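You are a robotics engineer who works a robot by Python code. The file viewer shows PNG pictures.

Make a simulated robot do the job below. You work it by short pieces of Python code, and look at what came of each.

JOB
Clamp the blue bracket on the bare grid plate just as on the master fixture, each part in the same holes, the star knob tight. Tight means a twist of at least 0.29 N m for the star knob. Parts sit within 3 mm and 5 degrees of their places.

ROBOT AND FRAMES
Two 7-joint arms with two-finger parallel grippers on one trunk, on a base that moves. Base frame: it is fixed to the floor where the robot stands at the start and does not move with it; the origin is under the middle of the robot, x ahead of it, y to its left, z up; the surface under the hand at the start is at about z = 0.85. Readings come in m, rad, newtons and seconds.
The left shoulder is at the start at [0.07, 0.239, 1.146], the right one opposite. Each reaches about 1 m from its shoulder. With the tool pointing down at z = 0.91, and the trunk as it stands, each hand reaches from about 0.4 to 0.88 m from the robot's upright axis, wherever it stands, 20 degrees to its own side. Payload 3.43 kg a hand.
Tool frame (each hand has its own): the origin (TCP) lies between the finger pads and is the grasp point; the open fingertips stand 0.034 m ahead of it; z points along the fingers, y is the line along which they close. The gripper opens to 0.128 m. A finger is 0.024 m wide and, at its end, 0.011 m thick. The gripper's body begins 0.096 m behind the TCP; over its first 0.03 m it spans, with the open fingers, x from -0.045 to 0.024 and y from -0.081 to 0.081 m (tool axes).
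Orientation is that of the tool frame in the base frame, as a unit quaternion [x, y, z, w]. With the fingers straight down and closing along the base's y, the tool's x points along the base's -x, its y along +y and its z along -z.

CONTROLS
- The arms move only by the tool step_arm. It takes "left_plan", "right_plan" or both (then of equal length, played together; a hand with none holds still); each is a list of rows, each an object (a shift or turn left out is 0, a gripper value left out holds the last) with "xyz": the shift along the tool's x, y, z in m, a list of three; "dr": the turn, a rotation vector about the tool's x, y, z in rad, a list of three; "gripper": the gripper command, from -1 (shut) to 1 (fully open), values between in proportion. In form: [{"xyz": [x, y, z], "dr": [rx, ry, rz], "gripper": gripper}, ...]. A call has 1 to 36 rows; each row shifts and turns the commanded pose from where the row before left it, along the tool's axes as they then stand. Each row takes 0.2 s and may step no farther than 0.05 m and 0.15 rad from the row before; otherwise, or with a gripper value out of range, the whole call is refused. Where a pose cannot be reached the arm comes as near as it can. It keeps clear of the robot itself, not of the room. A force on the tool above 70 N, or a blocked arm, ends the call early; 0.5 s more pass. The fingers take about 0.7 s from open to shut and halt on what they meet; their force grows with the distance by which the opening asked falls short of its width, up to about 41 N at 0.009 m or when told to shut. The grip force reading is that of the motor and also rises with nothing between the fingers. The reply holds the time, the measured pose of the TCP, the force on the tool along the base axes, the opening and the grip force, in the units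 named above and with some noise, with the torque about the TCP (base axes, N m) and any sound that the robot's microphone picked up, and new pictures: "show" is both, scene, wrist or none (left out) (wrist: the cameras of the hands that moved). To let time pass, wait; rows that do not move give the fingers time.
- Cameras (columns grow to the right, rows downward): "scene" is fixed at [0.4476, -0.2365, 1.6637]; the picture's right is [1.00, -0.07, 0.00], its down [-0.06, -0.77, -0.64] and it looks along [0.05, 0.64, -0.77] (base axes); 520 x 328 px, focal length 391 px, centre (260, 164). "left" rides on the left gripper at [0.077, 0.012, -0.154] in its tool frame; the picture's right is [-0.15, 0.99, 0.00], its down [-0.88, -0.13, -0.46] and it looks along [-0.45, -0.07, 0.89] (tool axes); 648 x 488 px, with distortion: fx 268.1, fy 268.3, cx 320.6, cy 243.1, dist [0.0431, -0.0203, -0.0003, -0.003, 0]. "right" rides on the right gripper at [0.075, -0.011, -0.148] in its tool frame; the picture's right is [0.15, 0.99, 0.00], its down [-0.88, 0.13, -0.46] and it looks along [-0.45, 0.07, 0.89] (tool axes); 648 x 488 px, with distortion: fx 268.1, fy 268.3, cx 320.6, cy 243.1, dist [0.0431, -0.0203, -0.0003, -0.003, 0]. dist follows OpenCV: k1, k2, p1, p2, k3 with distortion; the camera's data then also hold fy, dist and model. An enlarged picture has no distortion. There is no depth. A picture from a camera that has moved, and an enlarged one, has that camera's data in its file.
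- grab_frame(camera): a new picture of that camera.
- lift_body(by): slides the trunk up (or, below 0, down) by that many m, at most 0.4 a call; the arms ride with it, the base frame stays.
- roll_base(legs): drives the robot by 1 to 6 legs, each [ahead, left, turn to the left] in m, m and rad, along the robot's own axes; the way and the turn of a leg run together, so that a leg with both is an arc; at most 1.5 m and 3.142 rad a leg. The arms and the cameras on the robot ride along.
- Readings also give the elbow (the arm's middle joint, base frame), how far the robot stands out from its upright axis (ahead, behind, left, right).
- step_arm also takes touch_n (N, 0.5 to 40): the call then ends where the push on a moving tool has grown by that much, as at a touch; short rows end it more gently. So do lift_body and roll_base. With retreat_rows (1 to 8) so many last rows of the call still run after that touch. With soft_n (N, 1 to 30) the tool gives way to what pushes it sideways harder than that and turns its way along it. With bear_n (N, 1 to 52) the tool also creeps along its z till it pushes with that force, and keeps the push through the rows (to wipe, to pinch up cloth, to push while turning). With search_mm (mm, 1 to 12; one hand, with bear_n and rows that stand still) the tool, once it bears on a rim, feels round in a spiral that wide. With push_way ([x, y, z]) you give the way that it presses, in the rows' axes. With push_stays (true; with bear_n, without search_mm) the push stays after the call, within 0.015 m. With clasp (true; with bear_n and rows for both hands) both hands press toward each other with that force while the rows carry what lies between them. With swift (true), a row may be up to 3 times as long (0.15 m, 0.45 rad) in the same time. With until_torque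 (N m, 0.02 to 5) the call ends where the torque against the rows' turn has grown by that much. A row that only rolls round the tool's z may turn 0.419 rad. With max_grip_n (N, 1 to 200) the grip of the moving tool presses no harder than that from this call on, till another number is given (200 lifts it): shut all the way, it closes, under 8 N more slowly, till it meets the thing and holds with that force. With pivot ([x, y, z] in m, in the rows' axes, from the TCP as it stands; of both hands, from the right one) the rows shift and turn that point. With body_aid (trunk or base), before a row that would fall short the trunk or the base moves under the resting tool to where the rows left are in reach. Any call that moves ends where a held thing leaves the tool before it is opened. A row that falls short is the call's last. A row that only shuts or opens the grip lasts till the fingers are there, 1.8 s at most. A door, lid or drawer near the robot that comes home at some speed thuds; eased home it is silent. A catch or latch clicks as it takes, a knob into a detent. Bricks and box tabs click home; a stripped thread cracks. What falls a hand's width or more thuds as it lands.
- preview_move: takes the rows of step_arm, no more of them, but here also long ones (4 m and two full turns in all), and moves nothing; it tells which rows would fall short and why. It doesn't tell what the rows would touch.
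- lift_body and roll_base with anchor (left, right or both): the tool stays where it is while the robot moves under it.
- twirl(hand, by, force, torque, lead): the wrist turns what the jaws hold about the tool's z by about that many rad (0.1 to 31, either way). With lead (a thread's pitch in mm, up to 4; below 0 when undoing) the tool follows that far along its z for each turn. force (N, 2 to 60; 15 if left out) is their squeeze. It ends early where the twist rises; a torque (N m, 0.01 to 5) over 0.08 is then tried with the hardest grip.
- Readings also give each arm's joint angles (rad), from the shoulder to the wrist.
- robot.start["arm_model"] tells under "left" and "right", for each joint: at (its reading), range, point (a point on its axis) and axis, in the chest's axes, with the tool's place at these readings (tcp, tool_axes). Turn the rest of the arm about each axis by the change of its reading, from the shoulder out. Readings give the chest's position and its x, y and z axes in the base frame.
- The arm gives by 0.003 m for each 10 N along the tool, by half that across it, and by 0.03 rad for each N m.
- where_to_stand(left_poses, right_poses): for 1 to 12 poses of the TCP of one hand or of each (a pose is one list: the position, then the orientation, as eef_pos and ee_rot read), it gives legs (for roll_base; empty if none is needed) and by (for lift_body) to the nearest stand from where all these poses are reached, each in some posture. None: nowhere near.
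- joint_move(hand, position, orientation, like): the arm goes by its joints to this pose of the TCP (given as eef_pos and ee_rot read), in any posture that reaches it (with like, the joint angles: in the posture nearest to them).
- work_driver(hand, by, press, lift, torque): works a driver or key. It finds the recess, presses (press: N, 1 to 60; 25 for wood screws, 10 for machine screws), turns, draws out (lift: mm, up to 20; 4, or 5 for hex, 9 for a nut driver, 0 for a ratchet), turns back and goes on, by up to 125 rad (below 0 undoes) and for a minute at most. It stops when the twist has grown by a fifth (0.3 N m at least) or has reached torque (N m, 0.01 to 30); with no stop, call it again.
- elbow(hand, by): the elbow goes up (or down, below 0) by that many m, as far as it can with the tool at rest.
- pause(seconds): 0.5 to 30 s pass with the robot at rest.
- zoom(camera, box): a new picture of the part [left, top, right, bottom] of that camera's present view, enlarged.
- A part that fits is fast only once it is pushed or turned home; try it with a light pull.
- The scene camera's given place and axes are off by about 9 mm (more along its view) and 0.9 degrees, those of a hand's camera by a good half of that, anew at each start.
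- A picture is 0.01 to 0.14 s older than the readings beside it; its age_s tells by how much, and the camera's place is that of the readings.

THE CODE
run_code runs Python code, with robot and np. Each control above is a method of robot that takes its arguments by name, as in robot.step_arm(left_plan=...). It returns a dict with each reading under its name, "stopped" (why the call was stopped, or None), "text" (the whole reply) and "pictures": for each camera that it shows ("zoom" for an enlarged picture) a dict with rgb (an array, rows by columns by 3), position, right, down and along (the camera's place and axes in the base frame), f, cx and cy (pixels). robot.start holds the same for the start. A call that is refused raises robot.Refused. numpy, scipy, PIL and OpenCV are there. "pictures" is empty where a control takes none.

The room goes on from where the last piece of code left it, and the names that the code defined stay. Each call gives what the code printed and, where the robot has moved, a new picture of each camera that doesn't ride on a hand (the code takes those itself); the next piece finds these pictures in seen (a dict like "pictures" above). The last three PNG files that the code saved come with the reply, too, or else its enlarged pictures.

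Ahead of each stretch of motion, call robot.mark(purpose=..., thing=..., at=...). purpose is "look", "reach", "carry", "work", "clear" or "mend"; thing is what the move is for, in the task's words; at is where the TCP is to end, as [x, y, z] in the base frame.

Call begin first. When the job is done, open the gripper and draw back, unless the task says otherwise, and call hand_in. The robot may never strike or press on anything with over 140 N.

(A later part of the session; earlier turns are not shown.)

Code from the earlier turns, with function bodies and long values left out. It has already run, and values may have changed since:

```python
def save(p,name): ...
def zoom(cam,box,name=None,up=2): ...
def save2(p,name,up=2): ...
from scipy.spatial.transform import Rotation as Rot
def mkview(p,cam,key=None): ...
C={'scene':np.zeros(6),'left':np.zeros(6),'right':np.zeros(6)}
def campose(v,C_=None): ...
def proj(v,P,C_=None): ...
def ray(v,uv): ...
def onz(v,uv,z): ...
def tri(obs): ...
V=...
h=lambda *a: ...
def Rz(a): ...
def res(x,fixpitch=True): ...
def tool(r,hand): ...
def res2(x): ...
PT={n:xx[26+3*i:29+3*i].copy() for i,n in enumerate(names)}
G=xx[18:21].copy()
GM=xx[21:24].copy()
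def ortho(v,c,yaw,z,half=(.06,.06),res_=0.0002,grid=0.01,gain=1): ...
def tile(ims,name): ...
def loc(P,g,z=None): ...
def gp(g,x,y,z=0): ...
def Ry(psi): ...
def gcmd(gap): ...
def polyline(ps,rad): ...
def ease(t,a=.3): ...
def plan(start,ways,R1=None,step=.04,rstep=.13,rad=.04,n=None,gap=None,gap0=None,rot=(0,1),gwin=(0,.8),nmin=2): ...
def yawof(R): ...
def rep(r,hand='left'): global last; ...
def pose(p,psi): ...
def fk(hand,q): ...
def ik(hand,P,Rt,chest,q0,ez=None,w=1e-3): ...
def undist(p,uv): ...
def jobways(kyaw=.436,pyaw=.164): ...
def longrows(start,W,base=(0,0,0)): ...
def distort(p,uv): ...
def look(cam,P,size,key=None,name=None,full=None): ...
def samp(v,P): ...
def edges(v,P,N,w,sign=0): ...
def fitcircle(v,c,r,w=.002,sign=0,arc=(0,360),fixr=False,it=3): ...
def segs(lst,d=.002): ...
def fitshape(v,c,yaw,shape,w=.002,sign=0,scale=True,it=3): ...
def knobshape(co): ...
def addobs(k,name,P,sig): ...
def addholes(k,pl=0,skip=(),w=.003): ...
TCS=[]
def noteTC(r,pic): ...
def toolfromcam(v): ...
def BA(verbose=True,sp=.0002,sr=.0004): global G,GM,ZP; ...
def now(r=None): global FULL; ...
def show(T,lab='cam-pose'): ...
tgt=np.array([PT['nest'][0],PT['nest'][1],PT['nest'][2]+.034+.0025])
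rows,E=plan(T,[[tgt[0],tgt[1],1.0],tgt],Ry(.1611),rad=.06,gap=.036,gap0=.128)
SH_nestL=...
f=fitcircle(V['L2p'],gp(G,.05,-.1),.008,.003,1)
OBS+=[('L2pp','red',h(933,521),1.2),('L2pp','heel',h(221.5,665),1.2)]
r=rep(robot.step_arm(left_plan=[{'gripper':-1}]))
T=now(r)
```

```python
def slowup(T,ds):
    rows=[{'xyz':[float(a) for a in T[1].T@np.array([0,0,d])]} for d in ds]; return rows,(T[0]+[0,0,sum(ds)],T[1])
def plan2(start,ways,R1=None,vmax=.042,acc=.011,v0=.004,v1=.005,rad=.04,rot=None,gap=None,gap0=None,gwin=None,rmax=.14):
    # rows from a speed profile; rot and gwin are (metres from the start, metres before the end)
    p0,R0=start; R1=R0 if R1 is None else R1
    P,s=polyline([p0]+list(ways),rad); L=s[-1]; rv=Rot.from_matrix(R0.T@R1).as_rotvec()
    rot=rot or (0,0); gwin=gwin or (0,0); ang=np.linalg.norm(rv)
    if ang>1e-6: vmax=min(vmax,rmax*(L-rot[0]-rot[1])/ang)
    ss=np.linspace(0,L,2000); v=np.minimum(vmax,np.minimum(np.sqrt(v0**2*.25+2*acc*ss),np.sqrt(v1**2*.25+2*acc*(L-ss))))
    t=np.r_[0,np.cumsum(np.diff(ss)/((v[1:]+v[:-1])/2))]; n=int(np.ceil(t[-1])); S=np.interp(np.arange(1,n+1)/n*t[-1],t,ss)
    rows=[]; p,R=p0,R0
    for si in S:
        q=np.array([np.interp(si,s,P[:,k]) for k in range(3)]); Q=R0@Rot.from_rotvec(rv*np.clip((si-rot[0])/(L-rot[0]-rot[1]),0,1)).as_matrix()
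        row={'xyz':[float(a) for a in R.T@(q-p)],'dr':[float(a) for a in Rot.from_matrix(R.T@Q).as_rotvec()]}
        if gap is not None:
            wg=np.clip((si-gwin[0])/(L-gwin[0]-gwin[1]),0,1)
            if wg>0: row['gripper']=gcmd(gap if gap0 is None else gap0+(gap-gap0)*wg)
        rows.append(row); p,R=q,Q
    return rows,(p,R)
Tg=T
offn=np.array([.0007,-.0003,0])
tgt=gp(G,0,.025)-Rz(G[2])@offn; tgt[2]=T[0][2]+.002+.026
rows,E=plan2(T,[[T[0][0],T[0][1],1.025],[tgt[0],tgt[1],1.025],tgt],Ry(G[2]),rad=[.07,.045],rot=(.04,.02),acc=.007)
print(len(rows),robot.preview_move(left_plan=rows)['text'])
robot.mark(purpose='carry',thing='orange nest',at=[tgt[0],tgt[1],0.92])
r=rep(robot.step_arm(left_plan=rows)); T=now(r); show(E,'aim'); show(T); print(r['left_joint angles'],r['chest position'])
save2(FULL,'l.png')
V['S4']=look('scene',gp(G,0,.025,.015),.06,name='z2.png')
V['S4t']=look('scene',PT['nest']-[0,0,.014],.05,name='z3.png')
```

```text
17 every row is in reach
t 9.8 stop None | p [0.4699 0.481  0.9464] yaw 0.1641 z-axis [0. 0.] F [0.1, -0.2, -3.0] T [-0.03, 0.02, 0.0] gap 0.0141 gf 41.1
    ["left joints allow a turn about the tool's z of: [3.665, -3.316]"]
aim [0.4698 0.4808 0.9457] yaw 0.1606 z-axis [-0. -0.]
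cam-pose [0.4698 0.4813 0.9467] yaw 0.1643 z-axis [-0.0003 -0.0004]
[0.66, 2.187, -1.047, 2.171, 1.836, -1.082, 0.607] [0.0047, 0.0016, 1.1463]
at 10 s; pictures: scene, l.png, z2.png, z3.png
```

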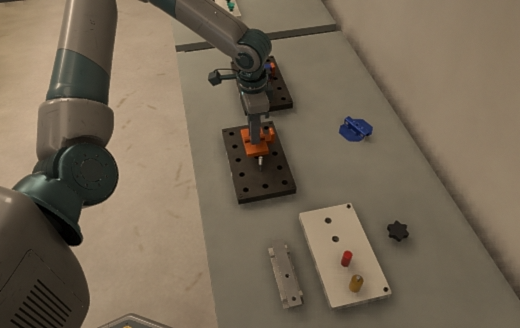

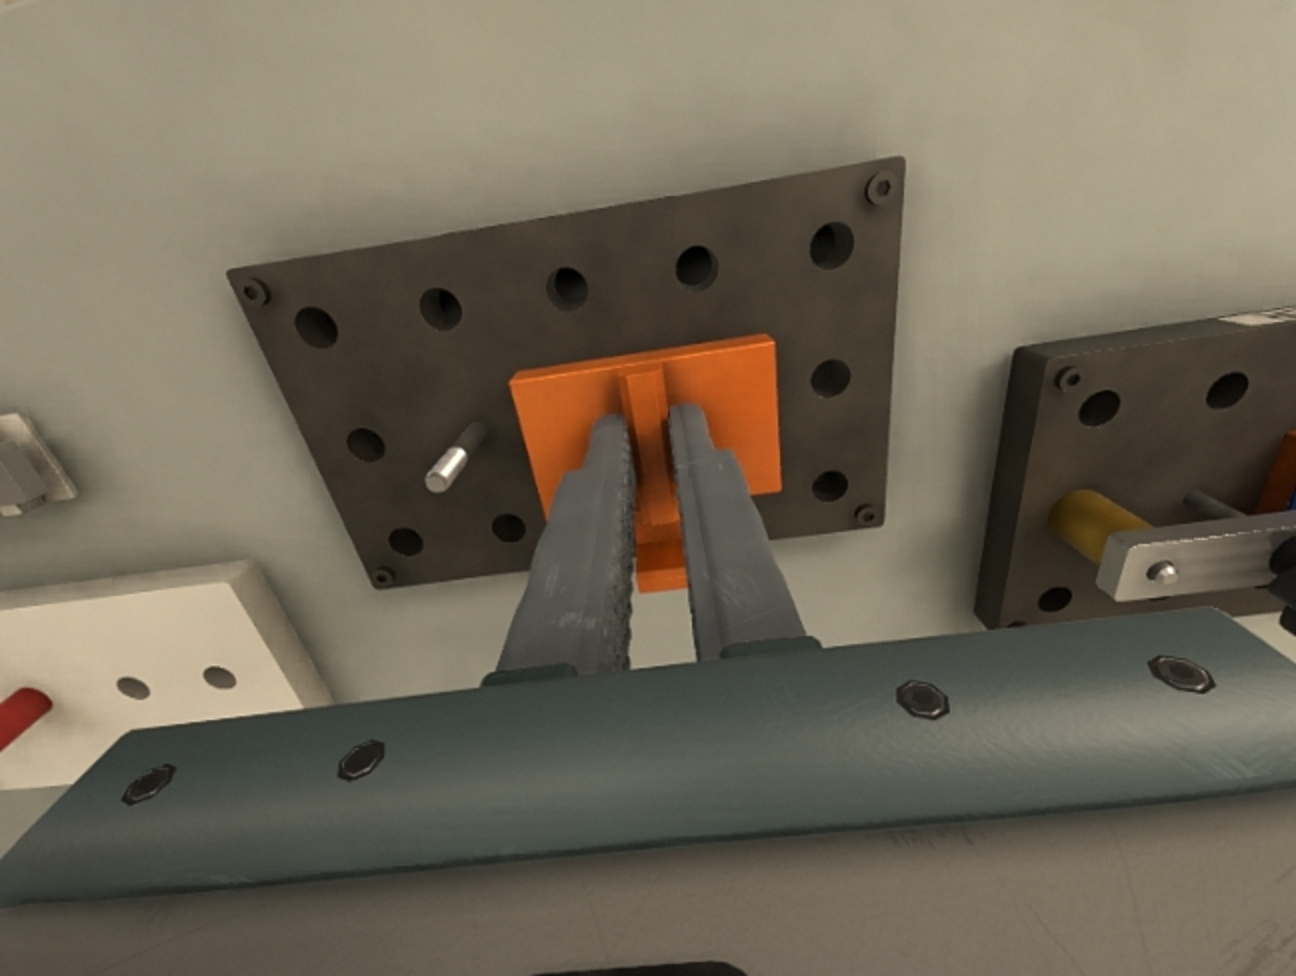

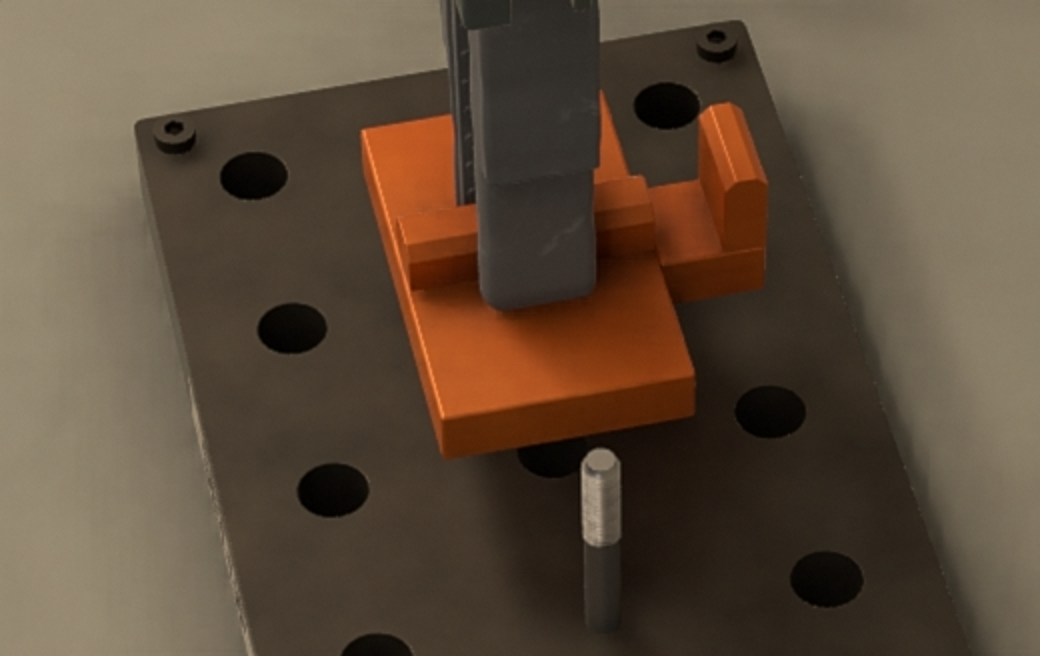

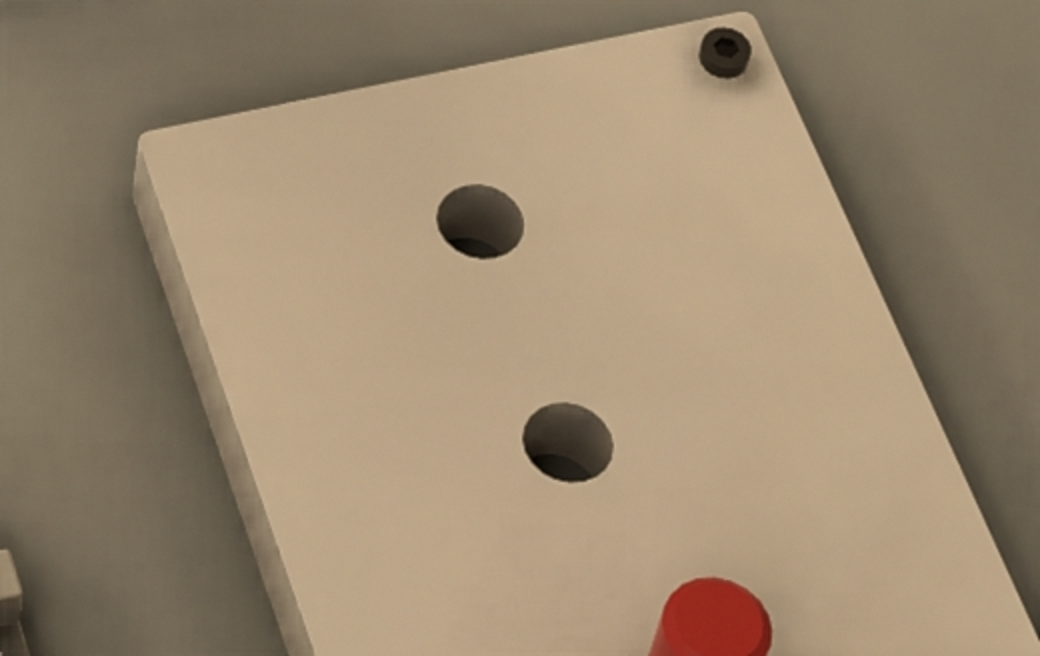

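```python
ZT=PT['nest'][2]-.0135
for dy in(-.025,.025):
    P=PT['nest']+Rz(.161)@[0,dy,-.0135]; f=fitcircle(V['S4t'],P,.008,.003,1); print(f,1000*Rz(.161).T@(f[0]-P))
V['L4a']=look('left',gp(G,-.01,.05),.065,'L4',full=FULL); V['L4b']=look('left',gp(G,0,-.07),.065,'L4','z1.png',full=FULL)
V['L4o']=look('left',T[0]-[0,0,.037],.05,'L4',full=FULL)
V['L4m']=look('left',gp(GM,-.01,-.08),.065,'L4',full=FULL)
print(addholes('L4a'),addholes('L4b'),addholes('L4m',1))
BA(sp=.0003,sr=.0008)
zn=T[0][2]-(Tg[0][2]-PT['nest'][2])
SH_nestL=segs([((-25,-44.6),(20,-44.6)),((25,44.6),(-25,44.6)),((27.6,35),(27.6,42)),((27.6,36),(27.6,43))])
c0=gp(G,0,.025); c0[2]=zn
f=fitshape(V['L4o'],c0,G[2],SH_nestL,.0015); print('hand cam',1000*loc(f[0],G),f[1]-G[2],f[2:])
SH_nestS=segs([((-25,44.6),(-10,44.6)),((27.6,15),(27.6,42)),((27.6,-42),(27.6,-26)),((-25,-44.4),(25,-44.4))])
f=fitshape(V['S4'],c0,G[2],SH_nestS,.0015); print('scene',1000*loc(f[0],G),f[1]-G[2],f[2:])
tile([ortho(V['L4o'],c0,G[2],zn),ortho(V['S4'],c0,G[2],zn)],'z3.png')
```

```text
(array([0.6378, 0.1987, 0.8674]), np.float64(0.008448532879506665), np.float64(4.558818593054792e-05)) [ 0.047  -0.1769  0.    ]
(array([0.6298, 0.2481, 0.8674]), np.float64(0.008444174421730984), np.float64(4.2064269400943904e-05)) [ 0.0887 -0.1661  0.    ]
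5 6 3
cost 36.6 275
scene [  0.44  -2.3   12.85   6.48 -15.08  -0.06]
left [-1.69  1.14 14.33 12.69 -8.63  4.44]
right [ -4.09   1.97 -15.27   1.64   7.93   4.93]
L1 [-0.1  -0.13  0.15 -0.41  0.84 -1.59]
L2 [ 0.24  0.7  -0.51 -0.28  0.25  0.94]
L4 [-0.34 -0.1   0.13 -0.02 -0.38  0.25]
left0 [ 0.16 -0.09  0.17  0.68 -0.81  0.07]
G [0.4746 0.4562 0.1603] ZP 0.8694 tip [0.0341 0.0116] sd [0.0004 0.0003 0.001  0.0006 0.0003 0.001  0.0009]
{'strap1': [0.5272, 0.0677, 0.8733], 'strap2': [0.5193, 0.1171, 0.8733], 'brk': [0.7672, 0.556, 0.8686], 'knob': [0.7829, 0.2085, 0.8759], 'nest': [0.6337, 0.2237, 0.881], 'red': [0.647, 0.1398, 0.9093], 'heel': [0.6561, 0.0854, 0.9172], 'stud': [0.4826, 0.4068, 0.9218], 'trayscrew': [0.6849, 0.2825, 0.8714]}
hand cam [-0.4273 25.0817 40.5584] 0.0011184654545187134 (np.float64(1.0012781804264284), np.float64(4.252693836003722e-05))
scene [-0.3849 24.0476 40.5584] 0.0017979778540342661 (np.float64(1.0075135404858577), np.float64(0.00013155160697406404))
at 10 s; pictures: z1.png, z3.png
```

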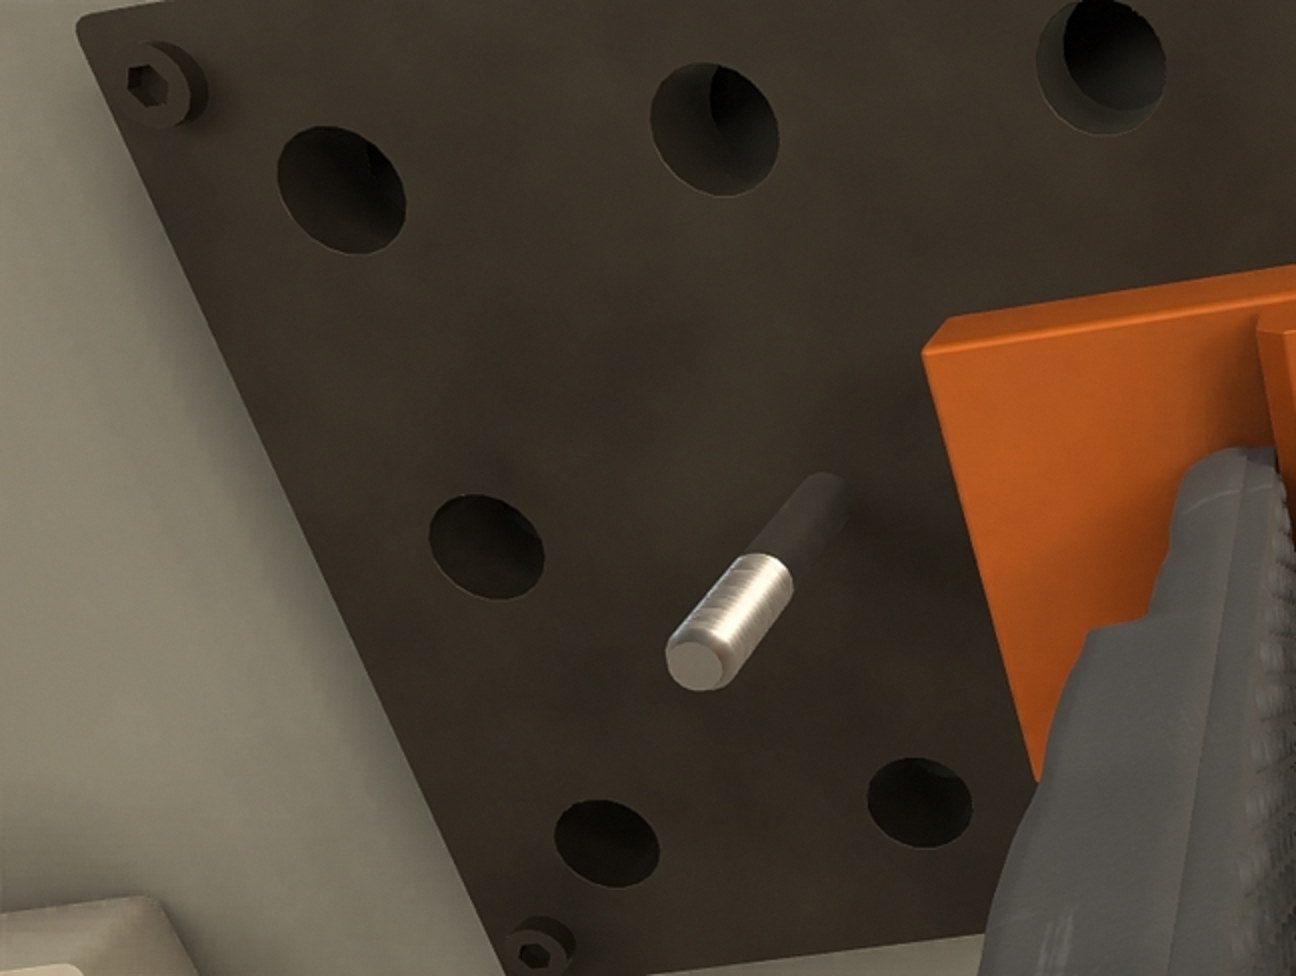

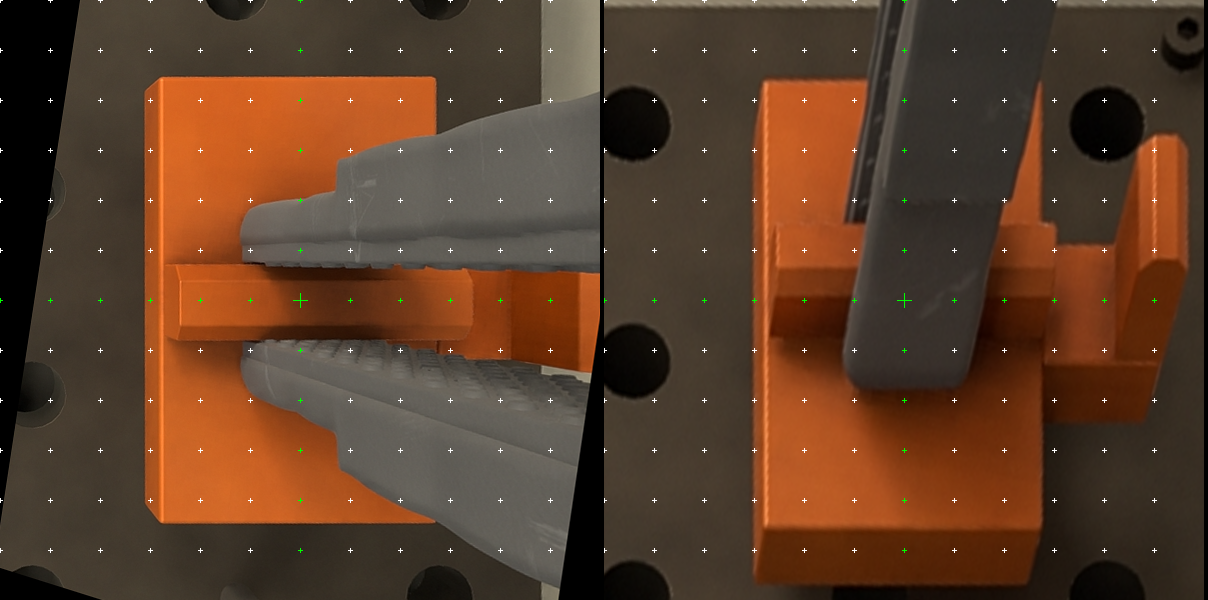

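```python
def down(T,ds,lat=(0,0),dr=None,nlat=1):
    rows=[]; p,R=T
    for i,d in enumerate(ds):
        w=1/nlat if i<nlat else 0
        row={'xyz':[float(a) for a in R.T@np.array([lat[0]*w,lat[1]*w,-d])]}
        if dr is not None and w: 
            rv=R.T@np.array(dr)*w; row['dr']=[float(a) for a in rv]; R=R@Rot.from_rotvec(rv).as_matrix()
        rows.append(row)
    return rows
robot.mark(purpose='carry',thing='orange nest',at=[T[0][0],T[0][1],0.92])
r=rep(robot.step_arm(left_plan=down(T,[.005,.005,.004,.004,.004,.003,.002,.002,.002],lat=(.0002,0)),touch_n=8)); T=now(r); show(T)
V['S5']=look('scene',gp(G,0,.025,.015),.06,name='z2.png')
V['L5o']=look('left',gp(G,-.01,.025,.01),.07,'L5','z1.png',full=FULL)
```

```text
t 12.3 stop stopped in row 9 (left hand): the force on the tool changed by as much as was asked; the commanded pose now lies on the row's line, as far along as the tool got | p [0.4707 0.4809 0.9201] yaw 0.1641 z-axis [ 0.0002 -0.002 ] F [-0.4, -1.8, -2.2] T [-0.03, 0.02, -0.02] gap 0.0141 gf 40.8
    ["left joints allow a turn about the tool's z of: [3.665, -3.316]", "stopped in row 9 (left hand): the force on the tool changed by as much as was asked; the commanded pose now lies on the row's line, as far along as the tool got"]
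cam-pose [0.4704 0.4821 0.9201] yaw 0.1635 z-axis [ 0.0008 -0.0016]
at 12 s; pictures: scene, z2.png, z1.png
```

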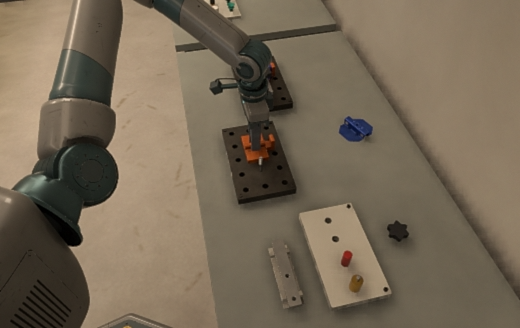

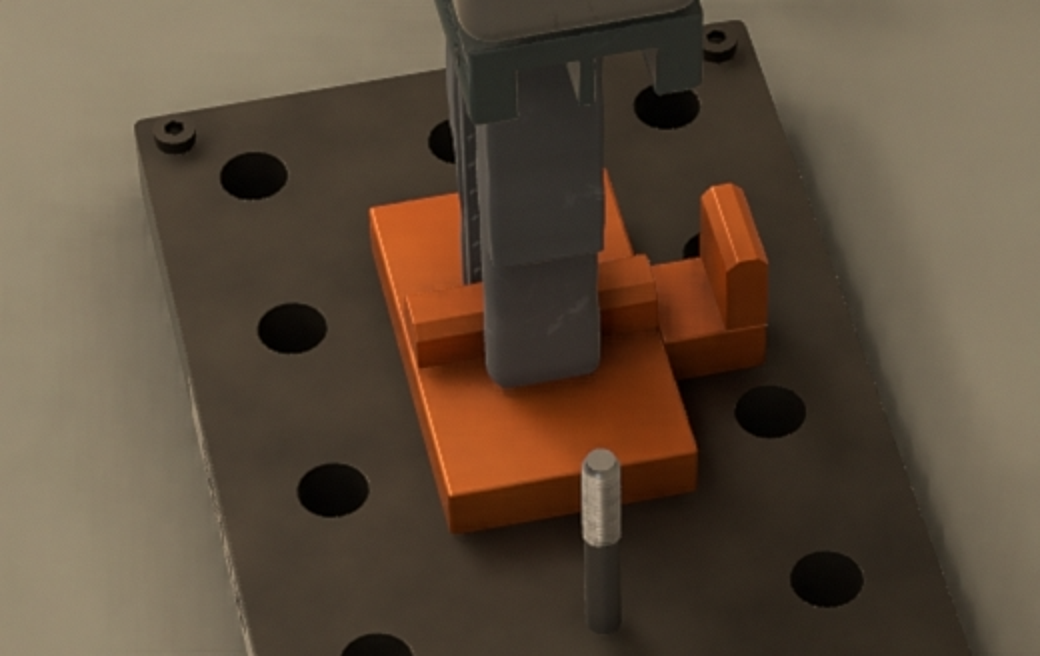

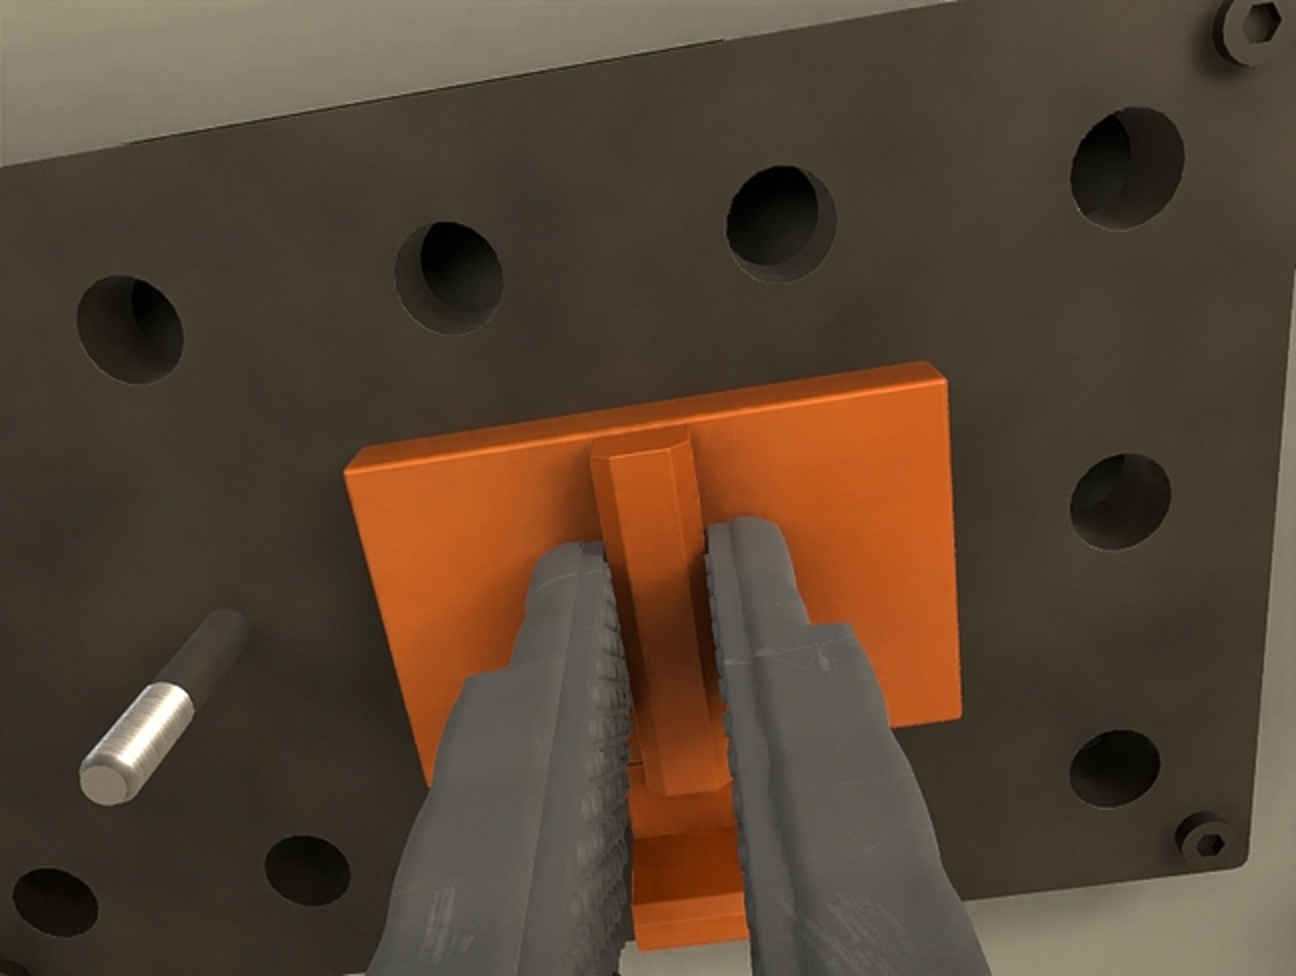

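```python
print(addholes('L5o'))
robot.mark(purpose='clear',thing='orange nest',at=T[0].tolist())
r=rep(robot.step_arm(left_plan=[{'gripper':gcmd(.036)}])); T=now(r)
tgt=np.array([PT['red'][0],PT['red'][1],.918])
rows,E=plan2(T,[[T[0][0],T[0][1],.995],[tgt[0],tgt[1],.995],tgt],Ry(G[2]),rad=[.05,.04],rot=(.03,.03),acc=.009)
print(len(rows),robot.preview_move(left_plan=rows)['text'])
robot.mark(purpose='reach',thing='red pin',at=tgt.tolist())
r=rep(robot.step_arm(left_plan=rows)); T=now(r); show(E,'aim'); show(T); print(r['left_joint angles'],r['chest position'])
V['L6']=look('left',PT['red']-[0,0,.015],(.03,.03,.02),'L6','z1.png',full=FULL)
V['L6h']=look('left',PT['heel']-[0,0,.02],(.025,.025,.02),'L6','z3.png',full=FULL)
V['L6s']=look('left',(PT['strap1']+PT['strap2'])/2,.04,'L6',full=FULL)
V['S6']=look('scene',gp(G,0,.025,.015),.06,name='z2.png')
f=fitcircle(V['L6'],PT['red'],.0072,.001); print(f,1000*T[1].T@(f[0]-T[0]))
```

```text
8
t 13.0 stop None | p [0.4706 0.4823 0.9198] yaw 0.1641 z-axis [ 0.0002 -0.002 ] F [0.3, 0.5, 0.1] T [0.0, 0.0, 0.0] gap 0.0361 gf 0.1
    ["left joints allow a turn about the tool's z of: [3.665, -3.316]"]
17 every row is in reach
t 17.1 stop None | p [0.6461 0.1383 0.9175] yaw 0.1542 z-axis [ 0.0002 -0.002 ] F [0.9, 0.7, -0.8] T [-0.01, 0.04, -0.02] gap 0.0361 gf 0.0
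    ["left joints allow a turn about the tool's z of: [4.363, -1.92]"]
aim [0.647  0.1398 0.918 ] yaw 0.1603 z-axis [ 0. -0.]
cam-pose [0.6468 0.1369 0.9183] yaw 0.1556 z-axis [ 0.0001 -0.0015]
[-0.791, 2.339, 0.445, 1.955, 1.936, -0.953, 1.281] [0.0056, 0.0001, 1.1458]
(array([0.6478, 0.1395, 0.9093]), np.float64(0.0081595124195936), np.float64(0.00023690524243607548)) [-1.4482  2.4004  8.9875]
at 17 s; pictures: scene, z1.png, z3.png, z2.png
```

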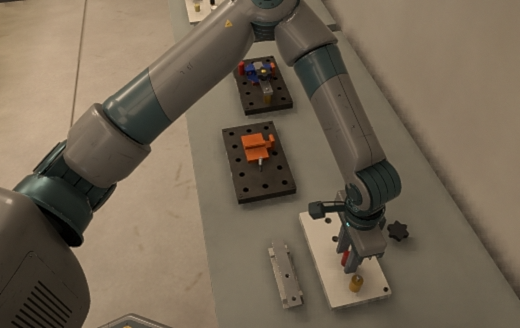

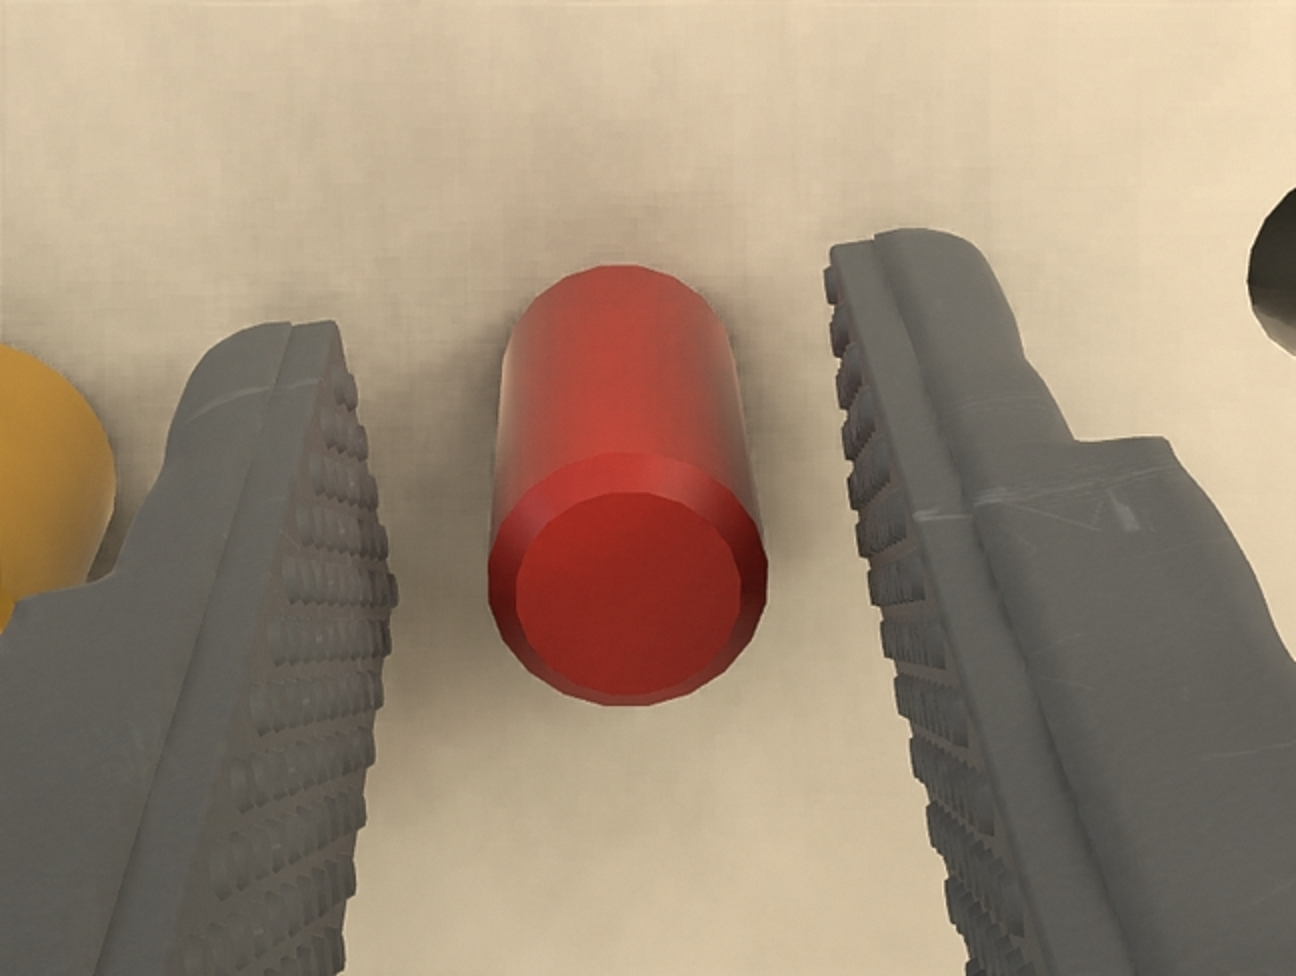

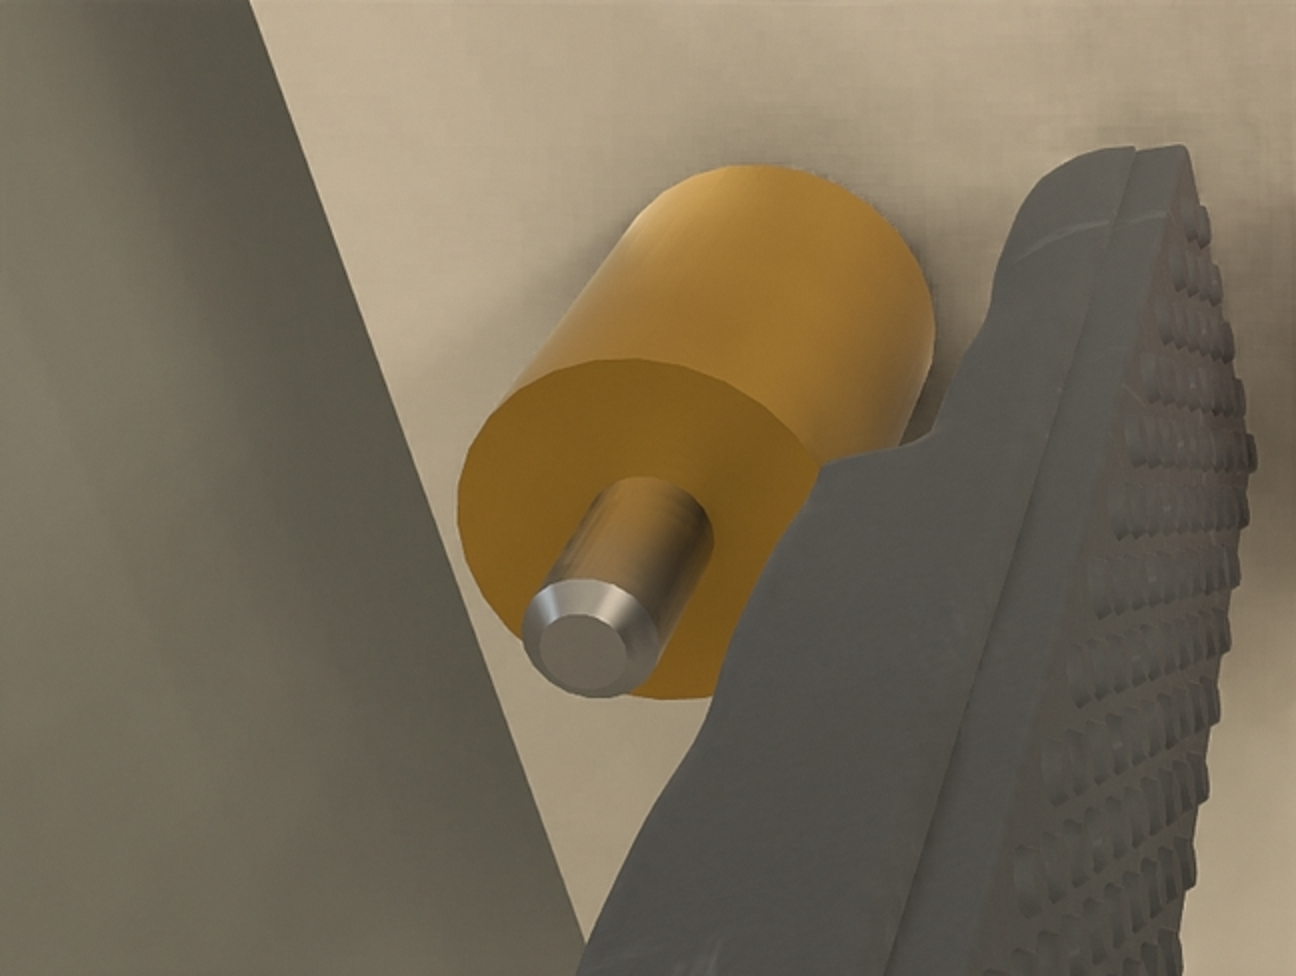

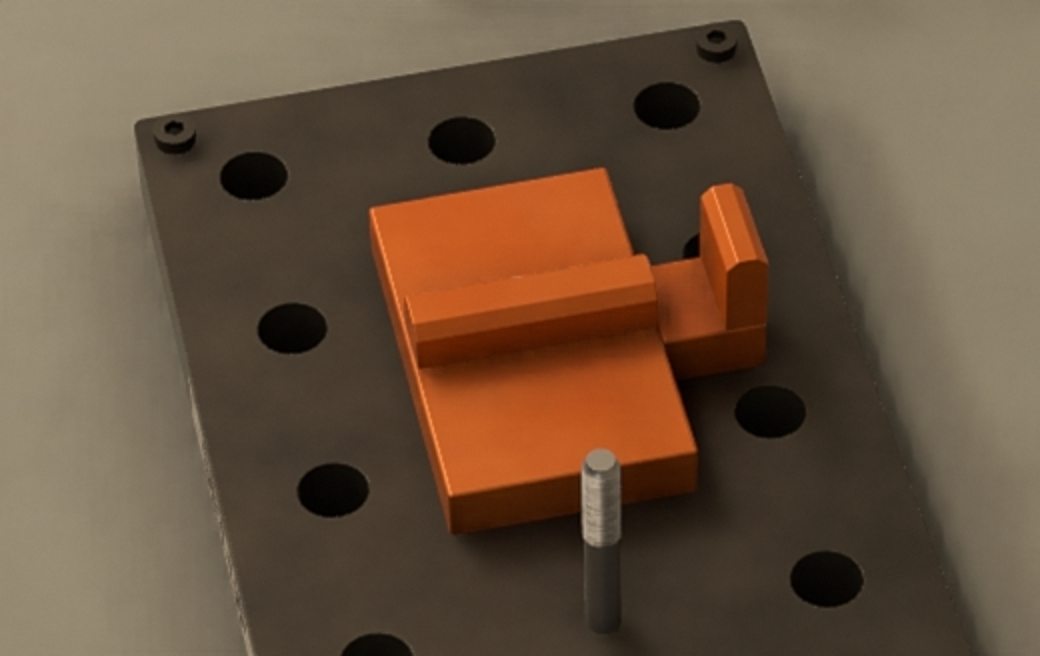

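```python
OBS+=[('L6','red',h(629,593),1.2),('L6h','heel',h(583,652),1.2)]
for n in('strap1','strap2'):
    f=fitcircle(V['L6s'],PT[n],.0046,.002,1); print(n,f and (f[0]-PT[n],f[1:]))
    if f and f[2]<1e-4: addobs('L6s',n,f[0],1e-4)
BA(sp=.0003,sr=.0008)
def Tv(v):
    # tool pose consistent with the fitted view
    d=C.get(v['key'],np.zeros(6)); w=dict(v); w['pos']=v['pos']+v['R']@d[:3]; w['R']=v['R']@Rot.from_rotvec(d[3:]).as_matrix(); return toolfromcam(w)
Tt=Tv(V['L6']); d=Tt[1].T@(PT['red']-Tt[0]); print(1000*d)
assert np.linalg.norm(d[:2])<.005
robot.mark(purpose='reach',thing='red pin',at=[PT['red'][0],PT['red'][1],.918])
r=rep(robot.step_arm(left_plan=[{'xyz':[float(d[0]),float(d[1]),0],'gripper':gcmd(.028)},{'gripper':-1}])); T=now(r); show(T)
V['L7']=look('left',PT['red']-[0,0,.015],(.03,.03,.02),'L7','z1.png',full=FULL)
```

```text
strap1 None
strap2 None
cost 57.6 307
scene [  0.8   -2.23  12.93   6.4  -15.33  -0.41]
left [-1.68  0.97 14.51 12.59 -8.33  4.04]
right [ -4.11   2.1  -15.02   1.52   8.08   4.55]
L1 [-0.05 -0.08  0.13 -0.66  0.74 -1.55]
L2 [ 0.21  0.91 -0.47 -0.51  0.15  0.96]
L4 [-0.39 -0.01  0.19 -0.03 -0.49  0.27]
L5 [-0.75  0.27 -0.19 -0.06 -0.26 -0.2 ]
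L6 [ 1.3  -1.32  0.08  0.71  0.74  0.1 ]
left0 [ 0.11 -0.04  0.2   0.6  -0.97  0.09]
G [0.4747 0.4562 0.1607] ZP 0.8692 tip [0.0341 0.0116] sd [0.0003 0.0003 0.001  0.0005 0.0003 0.001  0.0009]
{'strap1': [0.5275, 0.0677, 0.8731], 'strap2': [0.5195, 0.117, 0.8731], 'brk': [0.7672, 0.5561, 0.8683], 'knob': [0.7831, 0.2086, 0.8757], 'nest': [0.6339, 0.2238, 0.8808], 'red': [0.6473, 0.1398, 0.9092], 'heel': [0.6564, 0.0854, 0.9171], 'stud': [0.4827, 0.4068, 0.9216], 'trayscrew': [0.6851, 0.2825, 0.8712]}
[-1.9748  1.1491  8.4194]
t 17.9 stop None | p [0.6473 0.1396 0.9172] yaw 0.1562 z-axis [-0.0018 -0.0021] F [-0.4, 0.2, 0.4] T [0.02, -0.01, 0.0] gap 0.0181 gf 41.0
    ["left joints allow a turn about the tool's z of: [4.363, -1.92]"]
cam-pose [0.6466 0.1399 0.9178] yaw 0.1555 z-axis [-0.0025 -0.0001]
at 18 s; pictures: scene, z1.png
```

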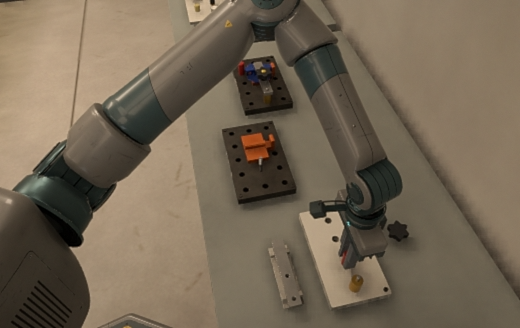

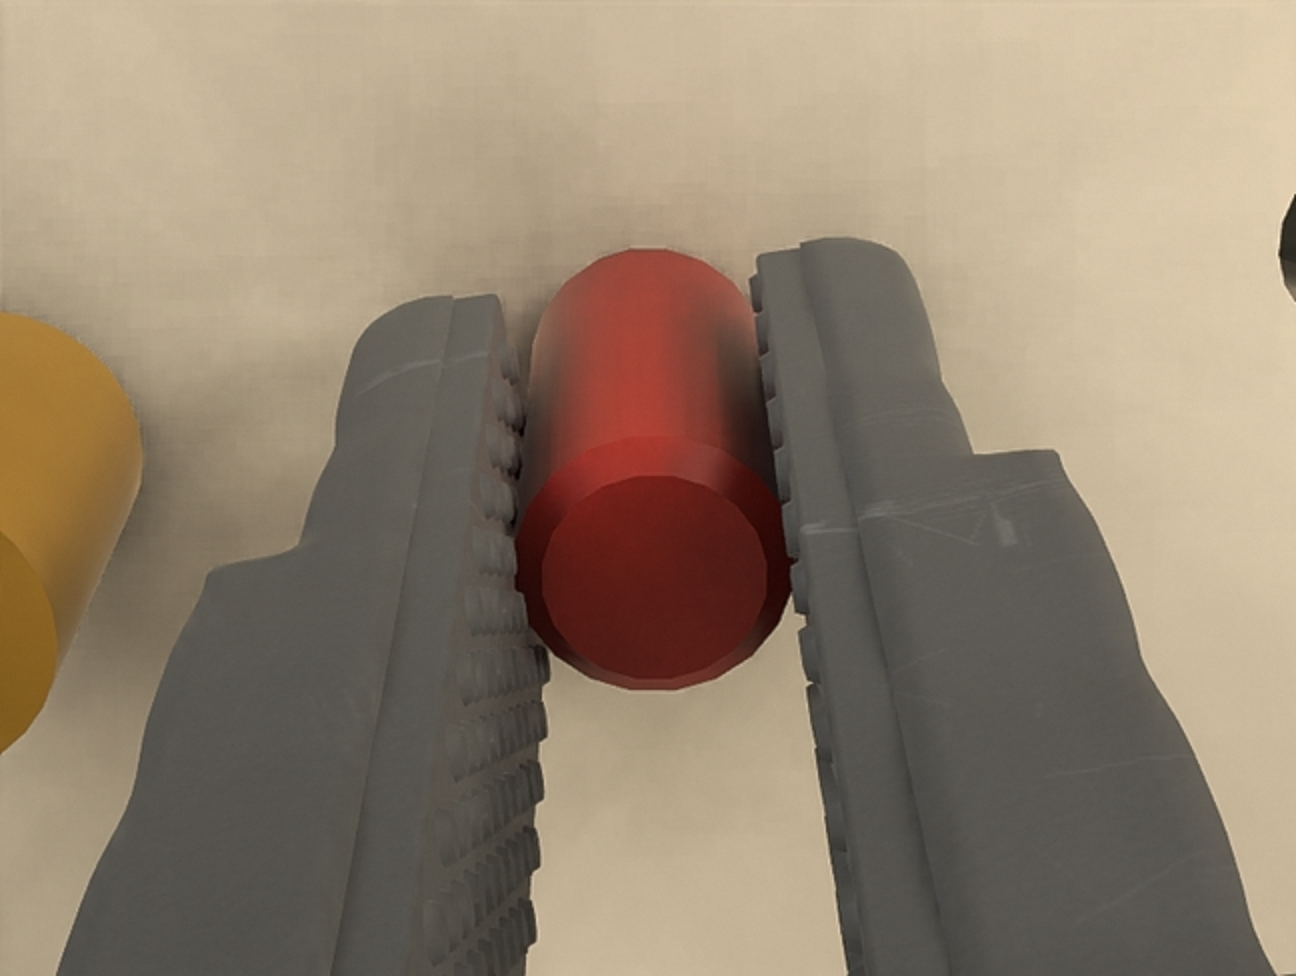

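```python
Tg=T
Pt=onz(V['L7'],h(654.5,578),PT['red'][2]); offr=T[1].T@(Pt-T[0]); print(offr*1000)
S=(np.array([.647,.1397,.9177]),Ry(.1565))
tgt=gp(G,-.05,.05); tgt[2]=.9177+.002+.025
rows,E=plan2(S,[[S[0][0],S[0][1],1.025],[tgt[0],tgt[1],1.025],tgt],rad=[.07,.045],acc=.007)
print(len(rows),robot.preview_move(left_plan=rows)['text'])
robot.mark(purpose='carry',thing='red pin',at=[tgt[0],tgt[1],0.92])
r=rep(robot.step_arm(left_plan=rows)); T=now(r); show(E,'aim'); show(T); print(r['left_joint angles'],r['chest position'])
V['S8']=look('scene',gp(G,-.05,.05,.02),.04,name='z2.png')
V['L8a']=look('left',gp(G,-.03,.03),.085,'L8','z1.png',full=FULL)
V['L8b']=look('left',gp(G,0,-.08),.07,'L8',full=FULL)
V['L8']=look('left',gp(G,-.05,.05,.03),(.025,.025,.03),'L8','z3.png',full=FULL)
```

```text
[-1.4357 -0.151   8.6605]
19 every row is in reach
t 22.6 stop None | p [0.4207 0.4963 0.9446] yaw 0.1522 z-axis [0. 0.] F [0.7, 0.0, -1.4] T [-0.01, -0.01, -0.04] gap 0.0181 gf 41.0
    ["left joints allow a turn about the tool's z of: [3.491, -3.316]"]
aim [0.4173 0.4975 0.9447] yaw 0.1565 z-axis [0. 0.]
cam-pose [0.4204 0.4965 0.9431] yaw 0.1540 z-axis [0.0004 0.0002]
[0.922, 2.248, -1.234, 2.244, 1.768, -1.182, 0.571] [0.0044, 0.002, 1.147]
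at 23 s; pictures: scene, z2.png, z1.png, z3.png
```

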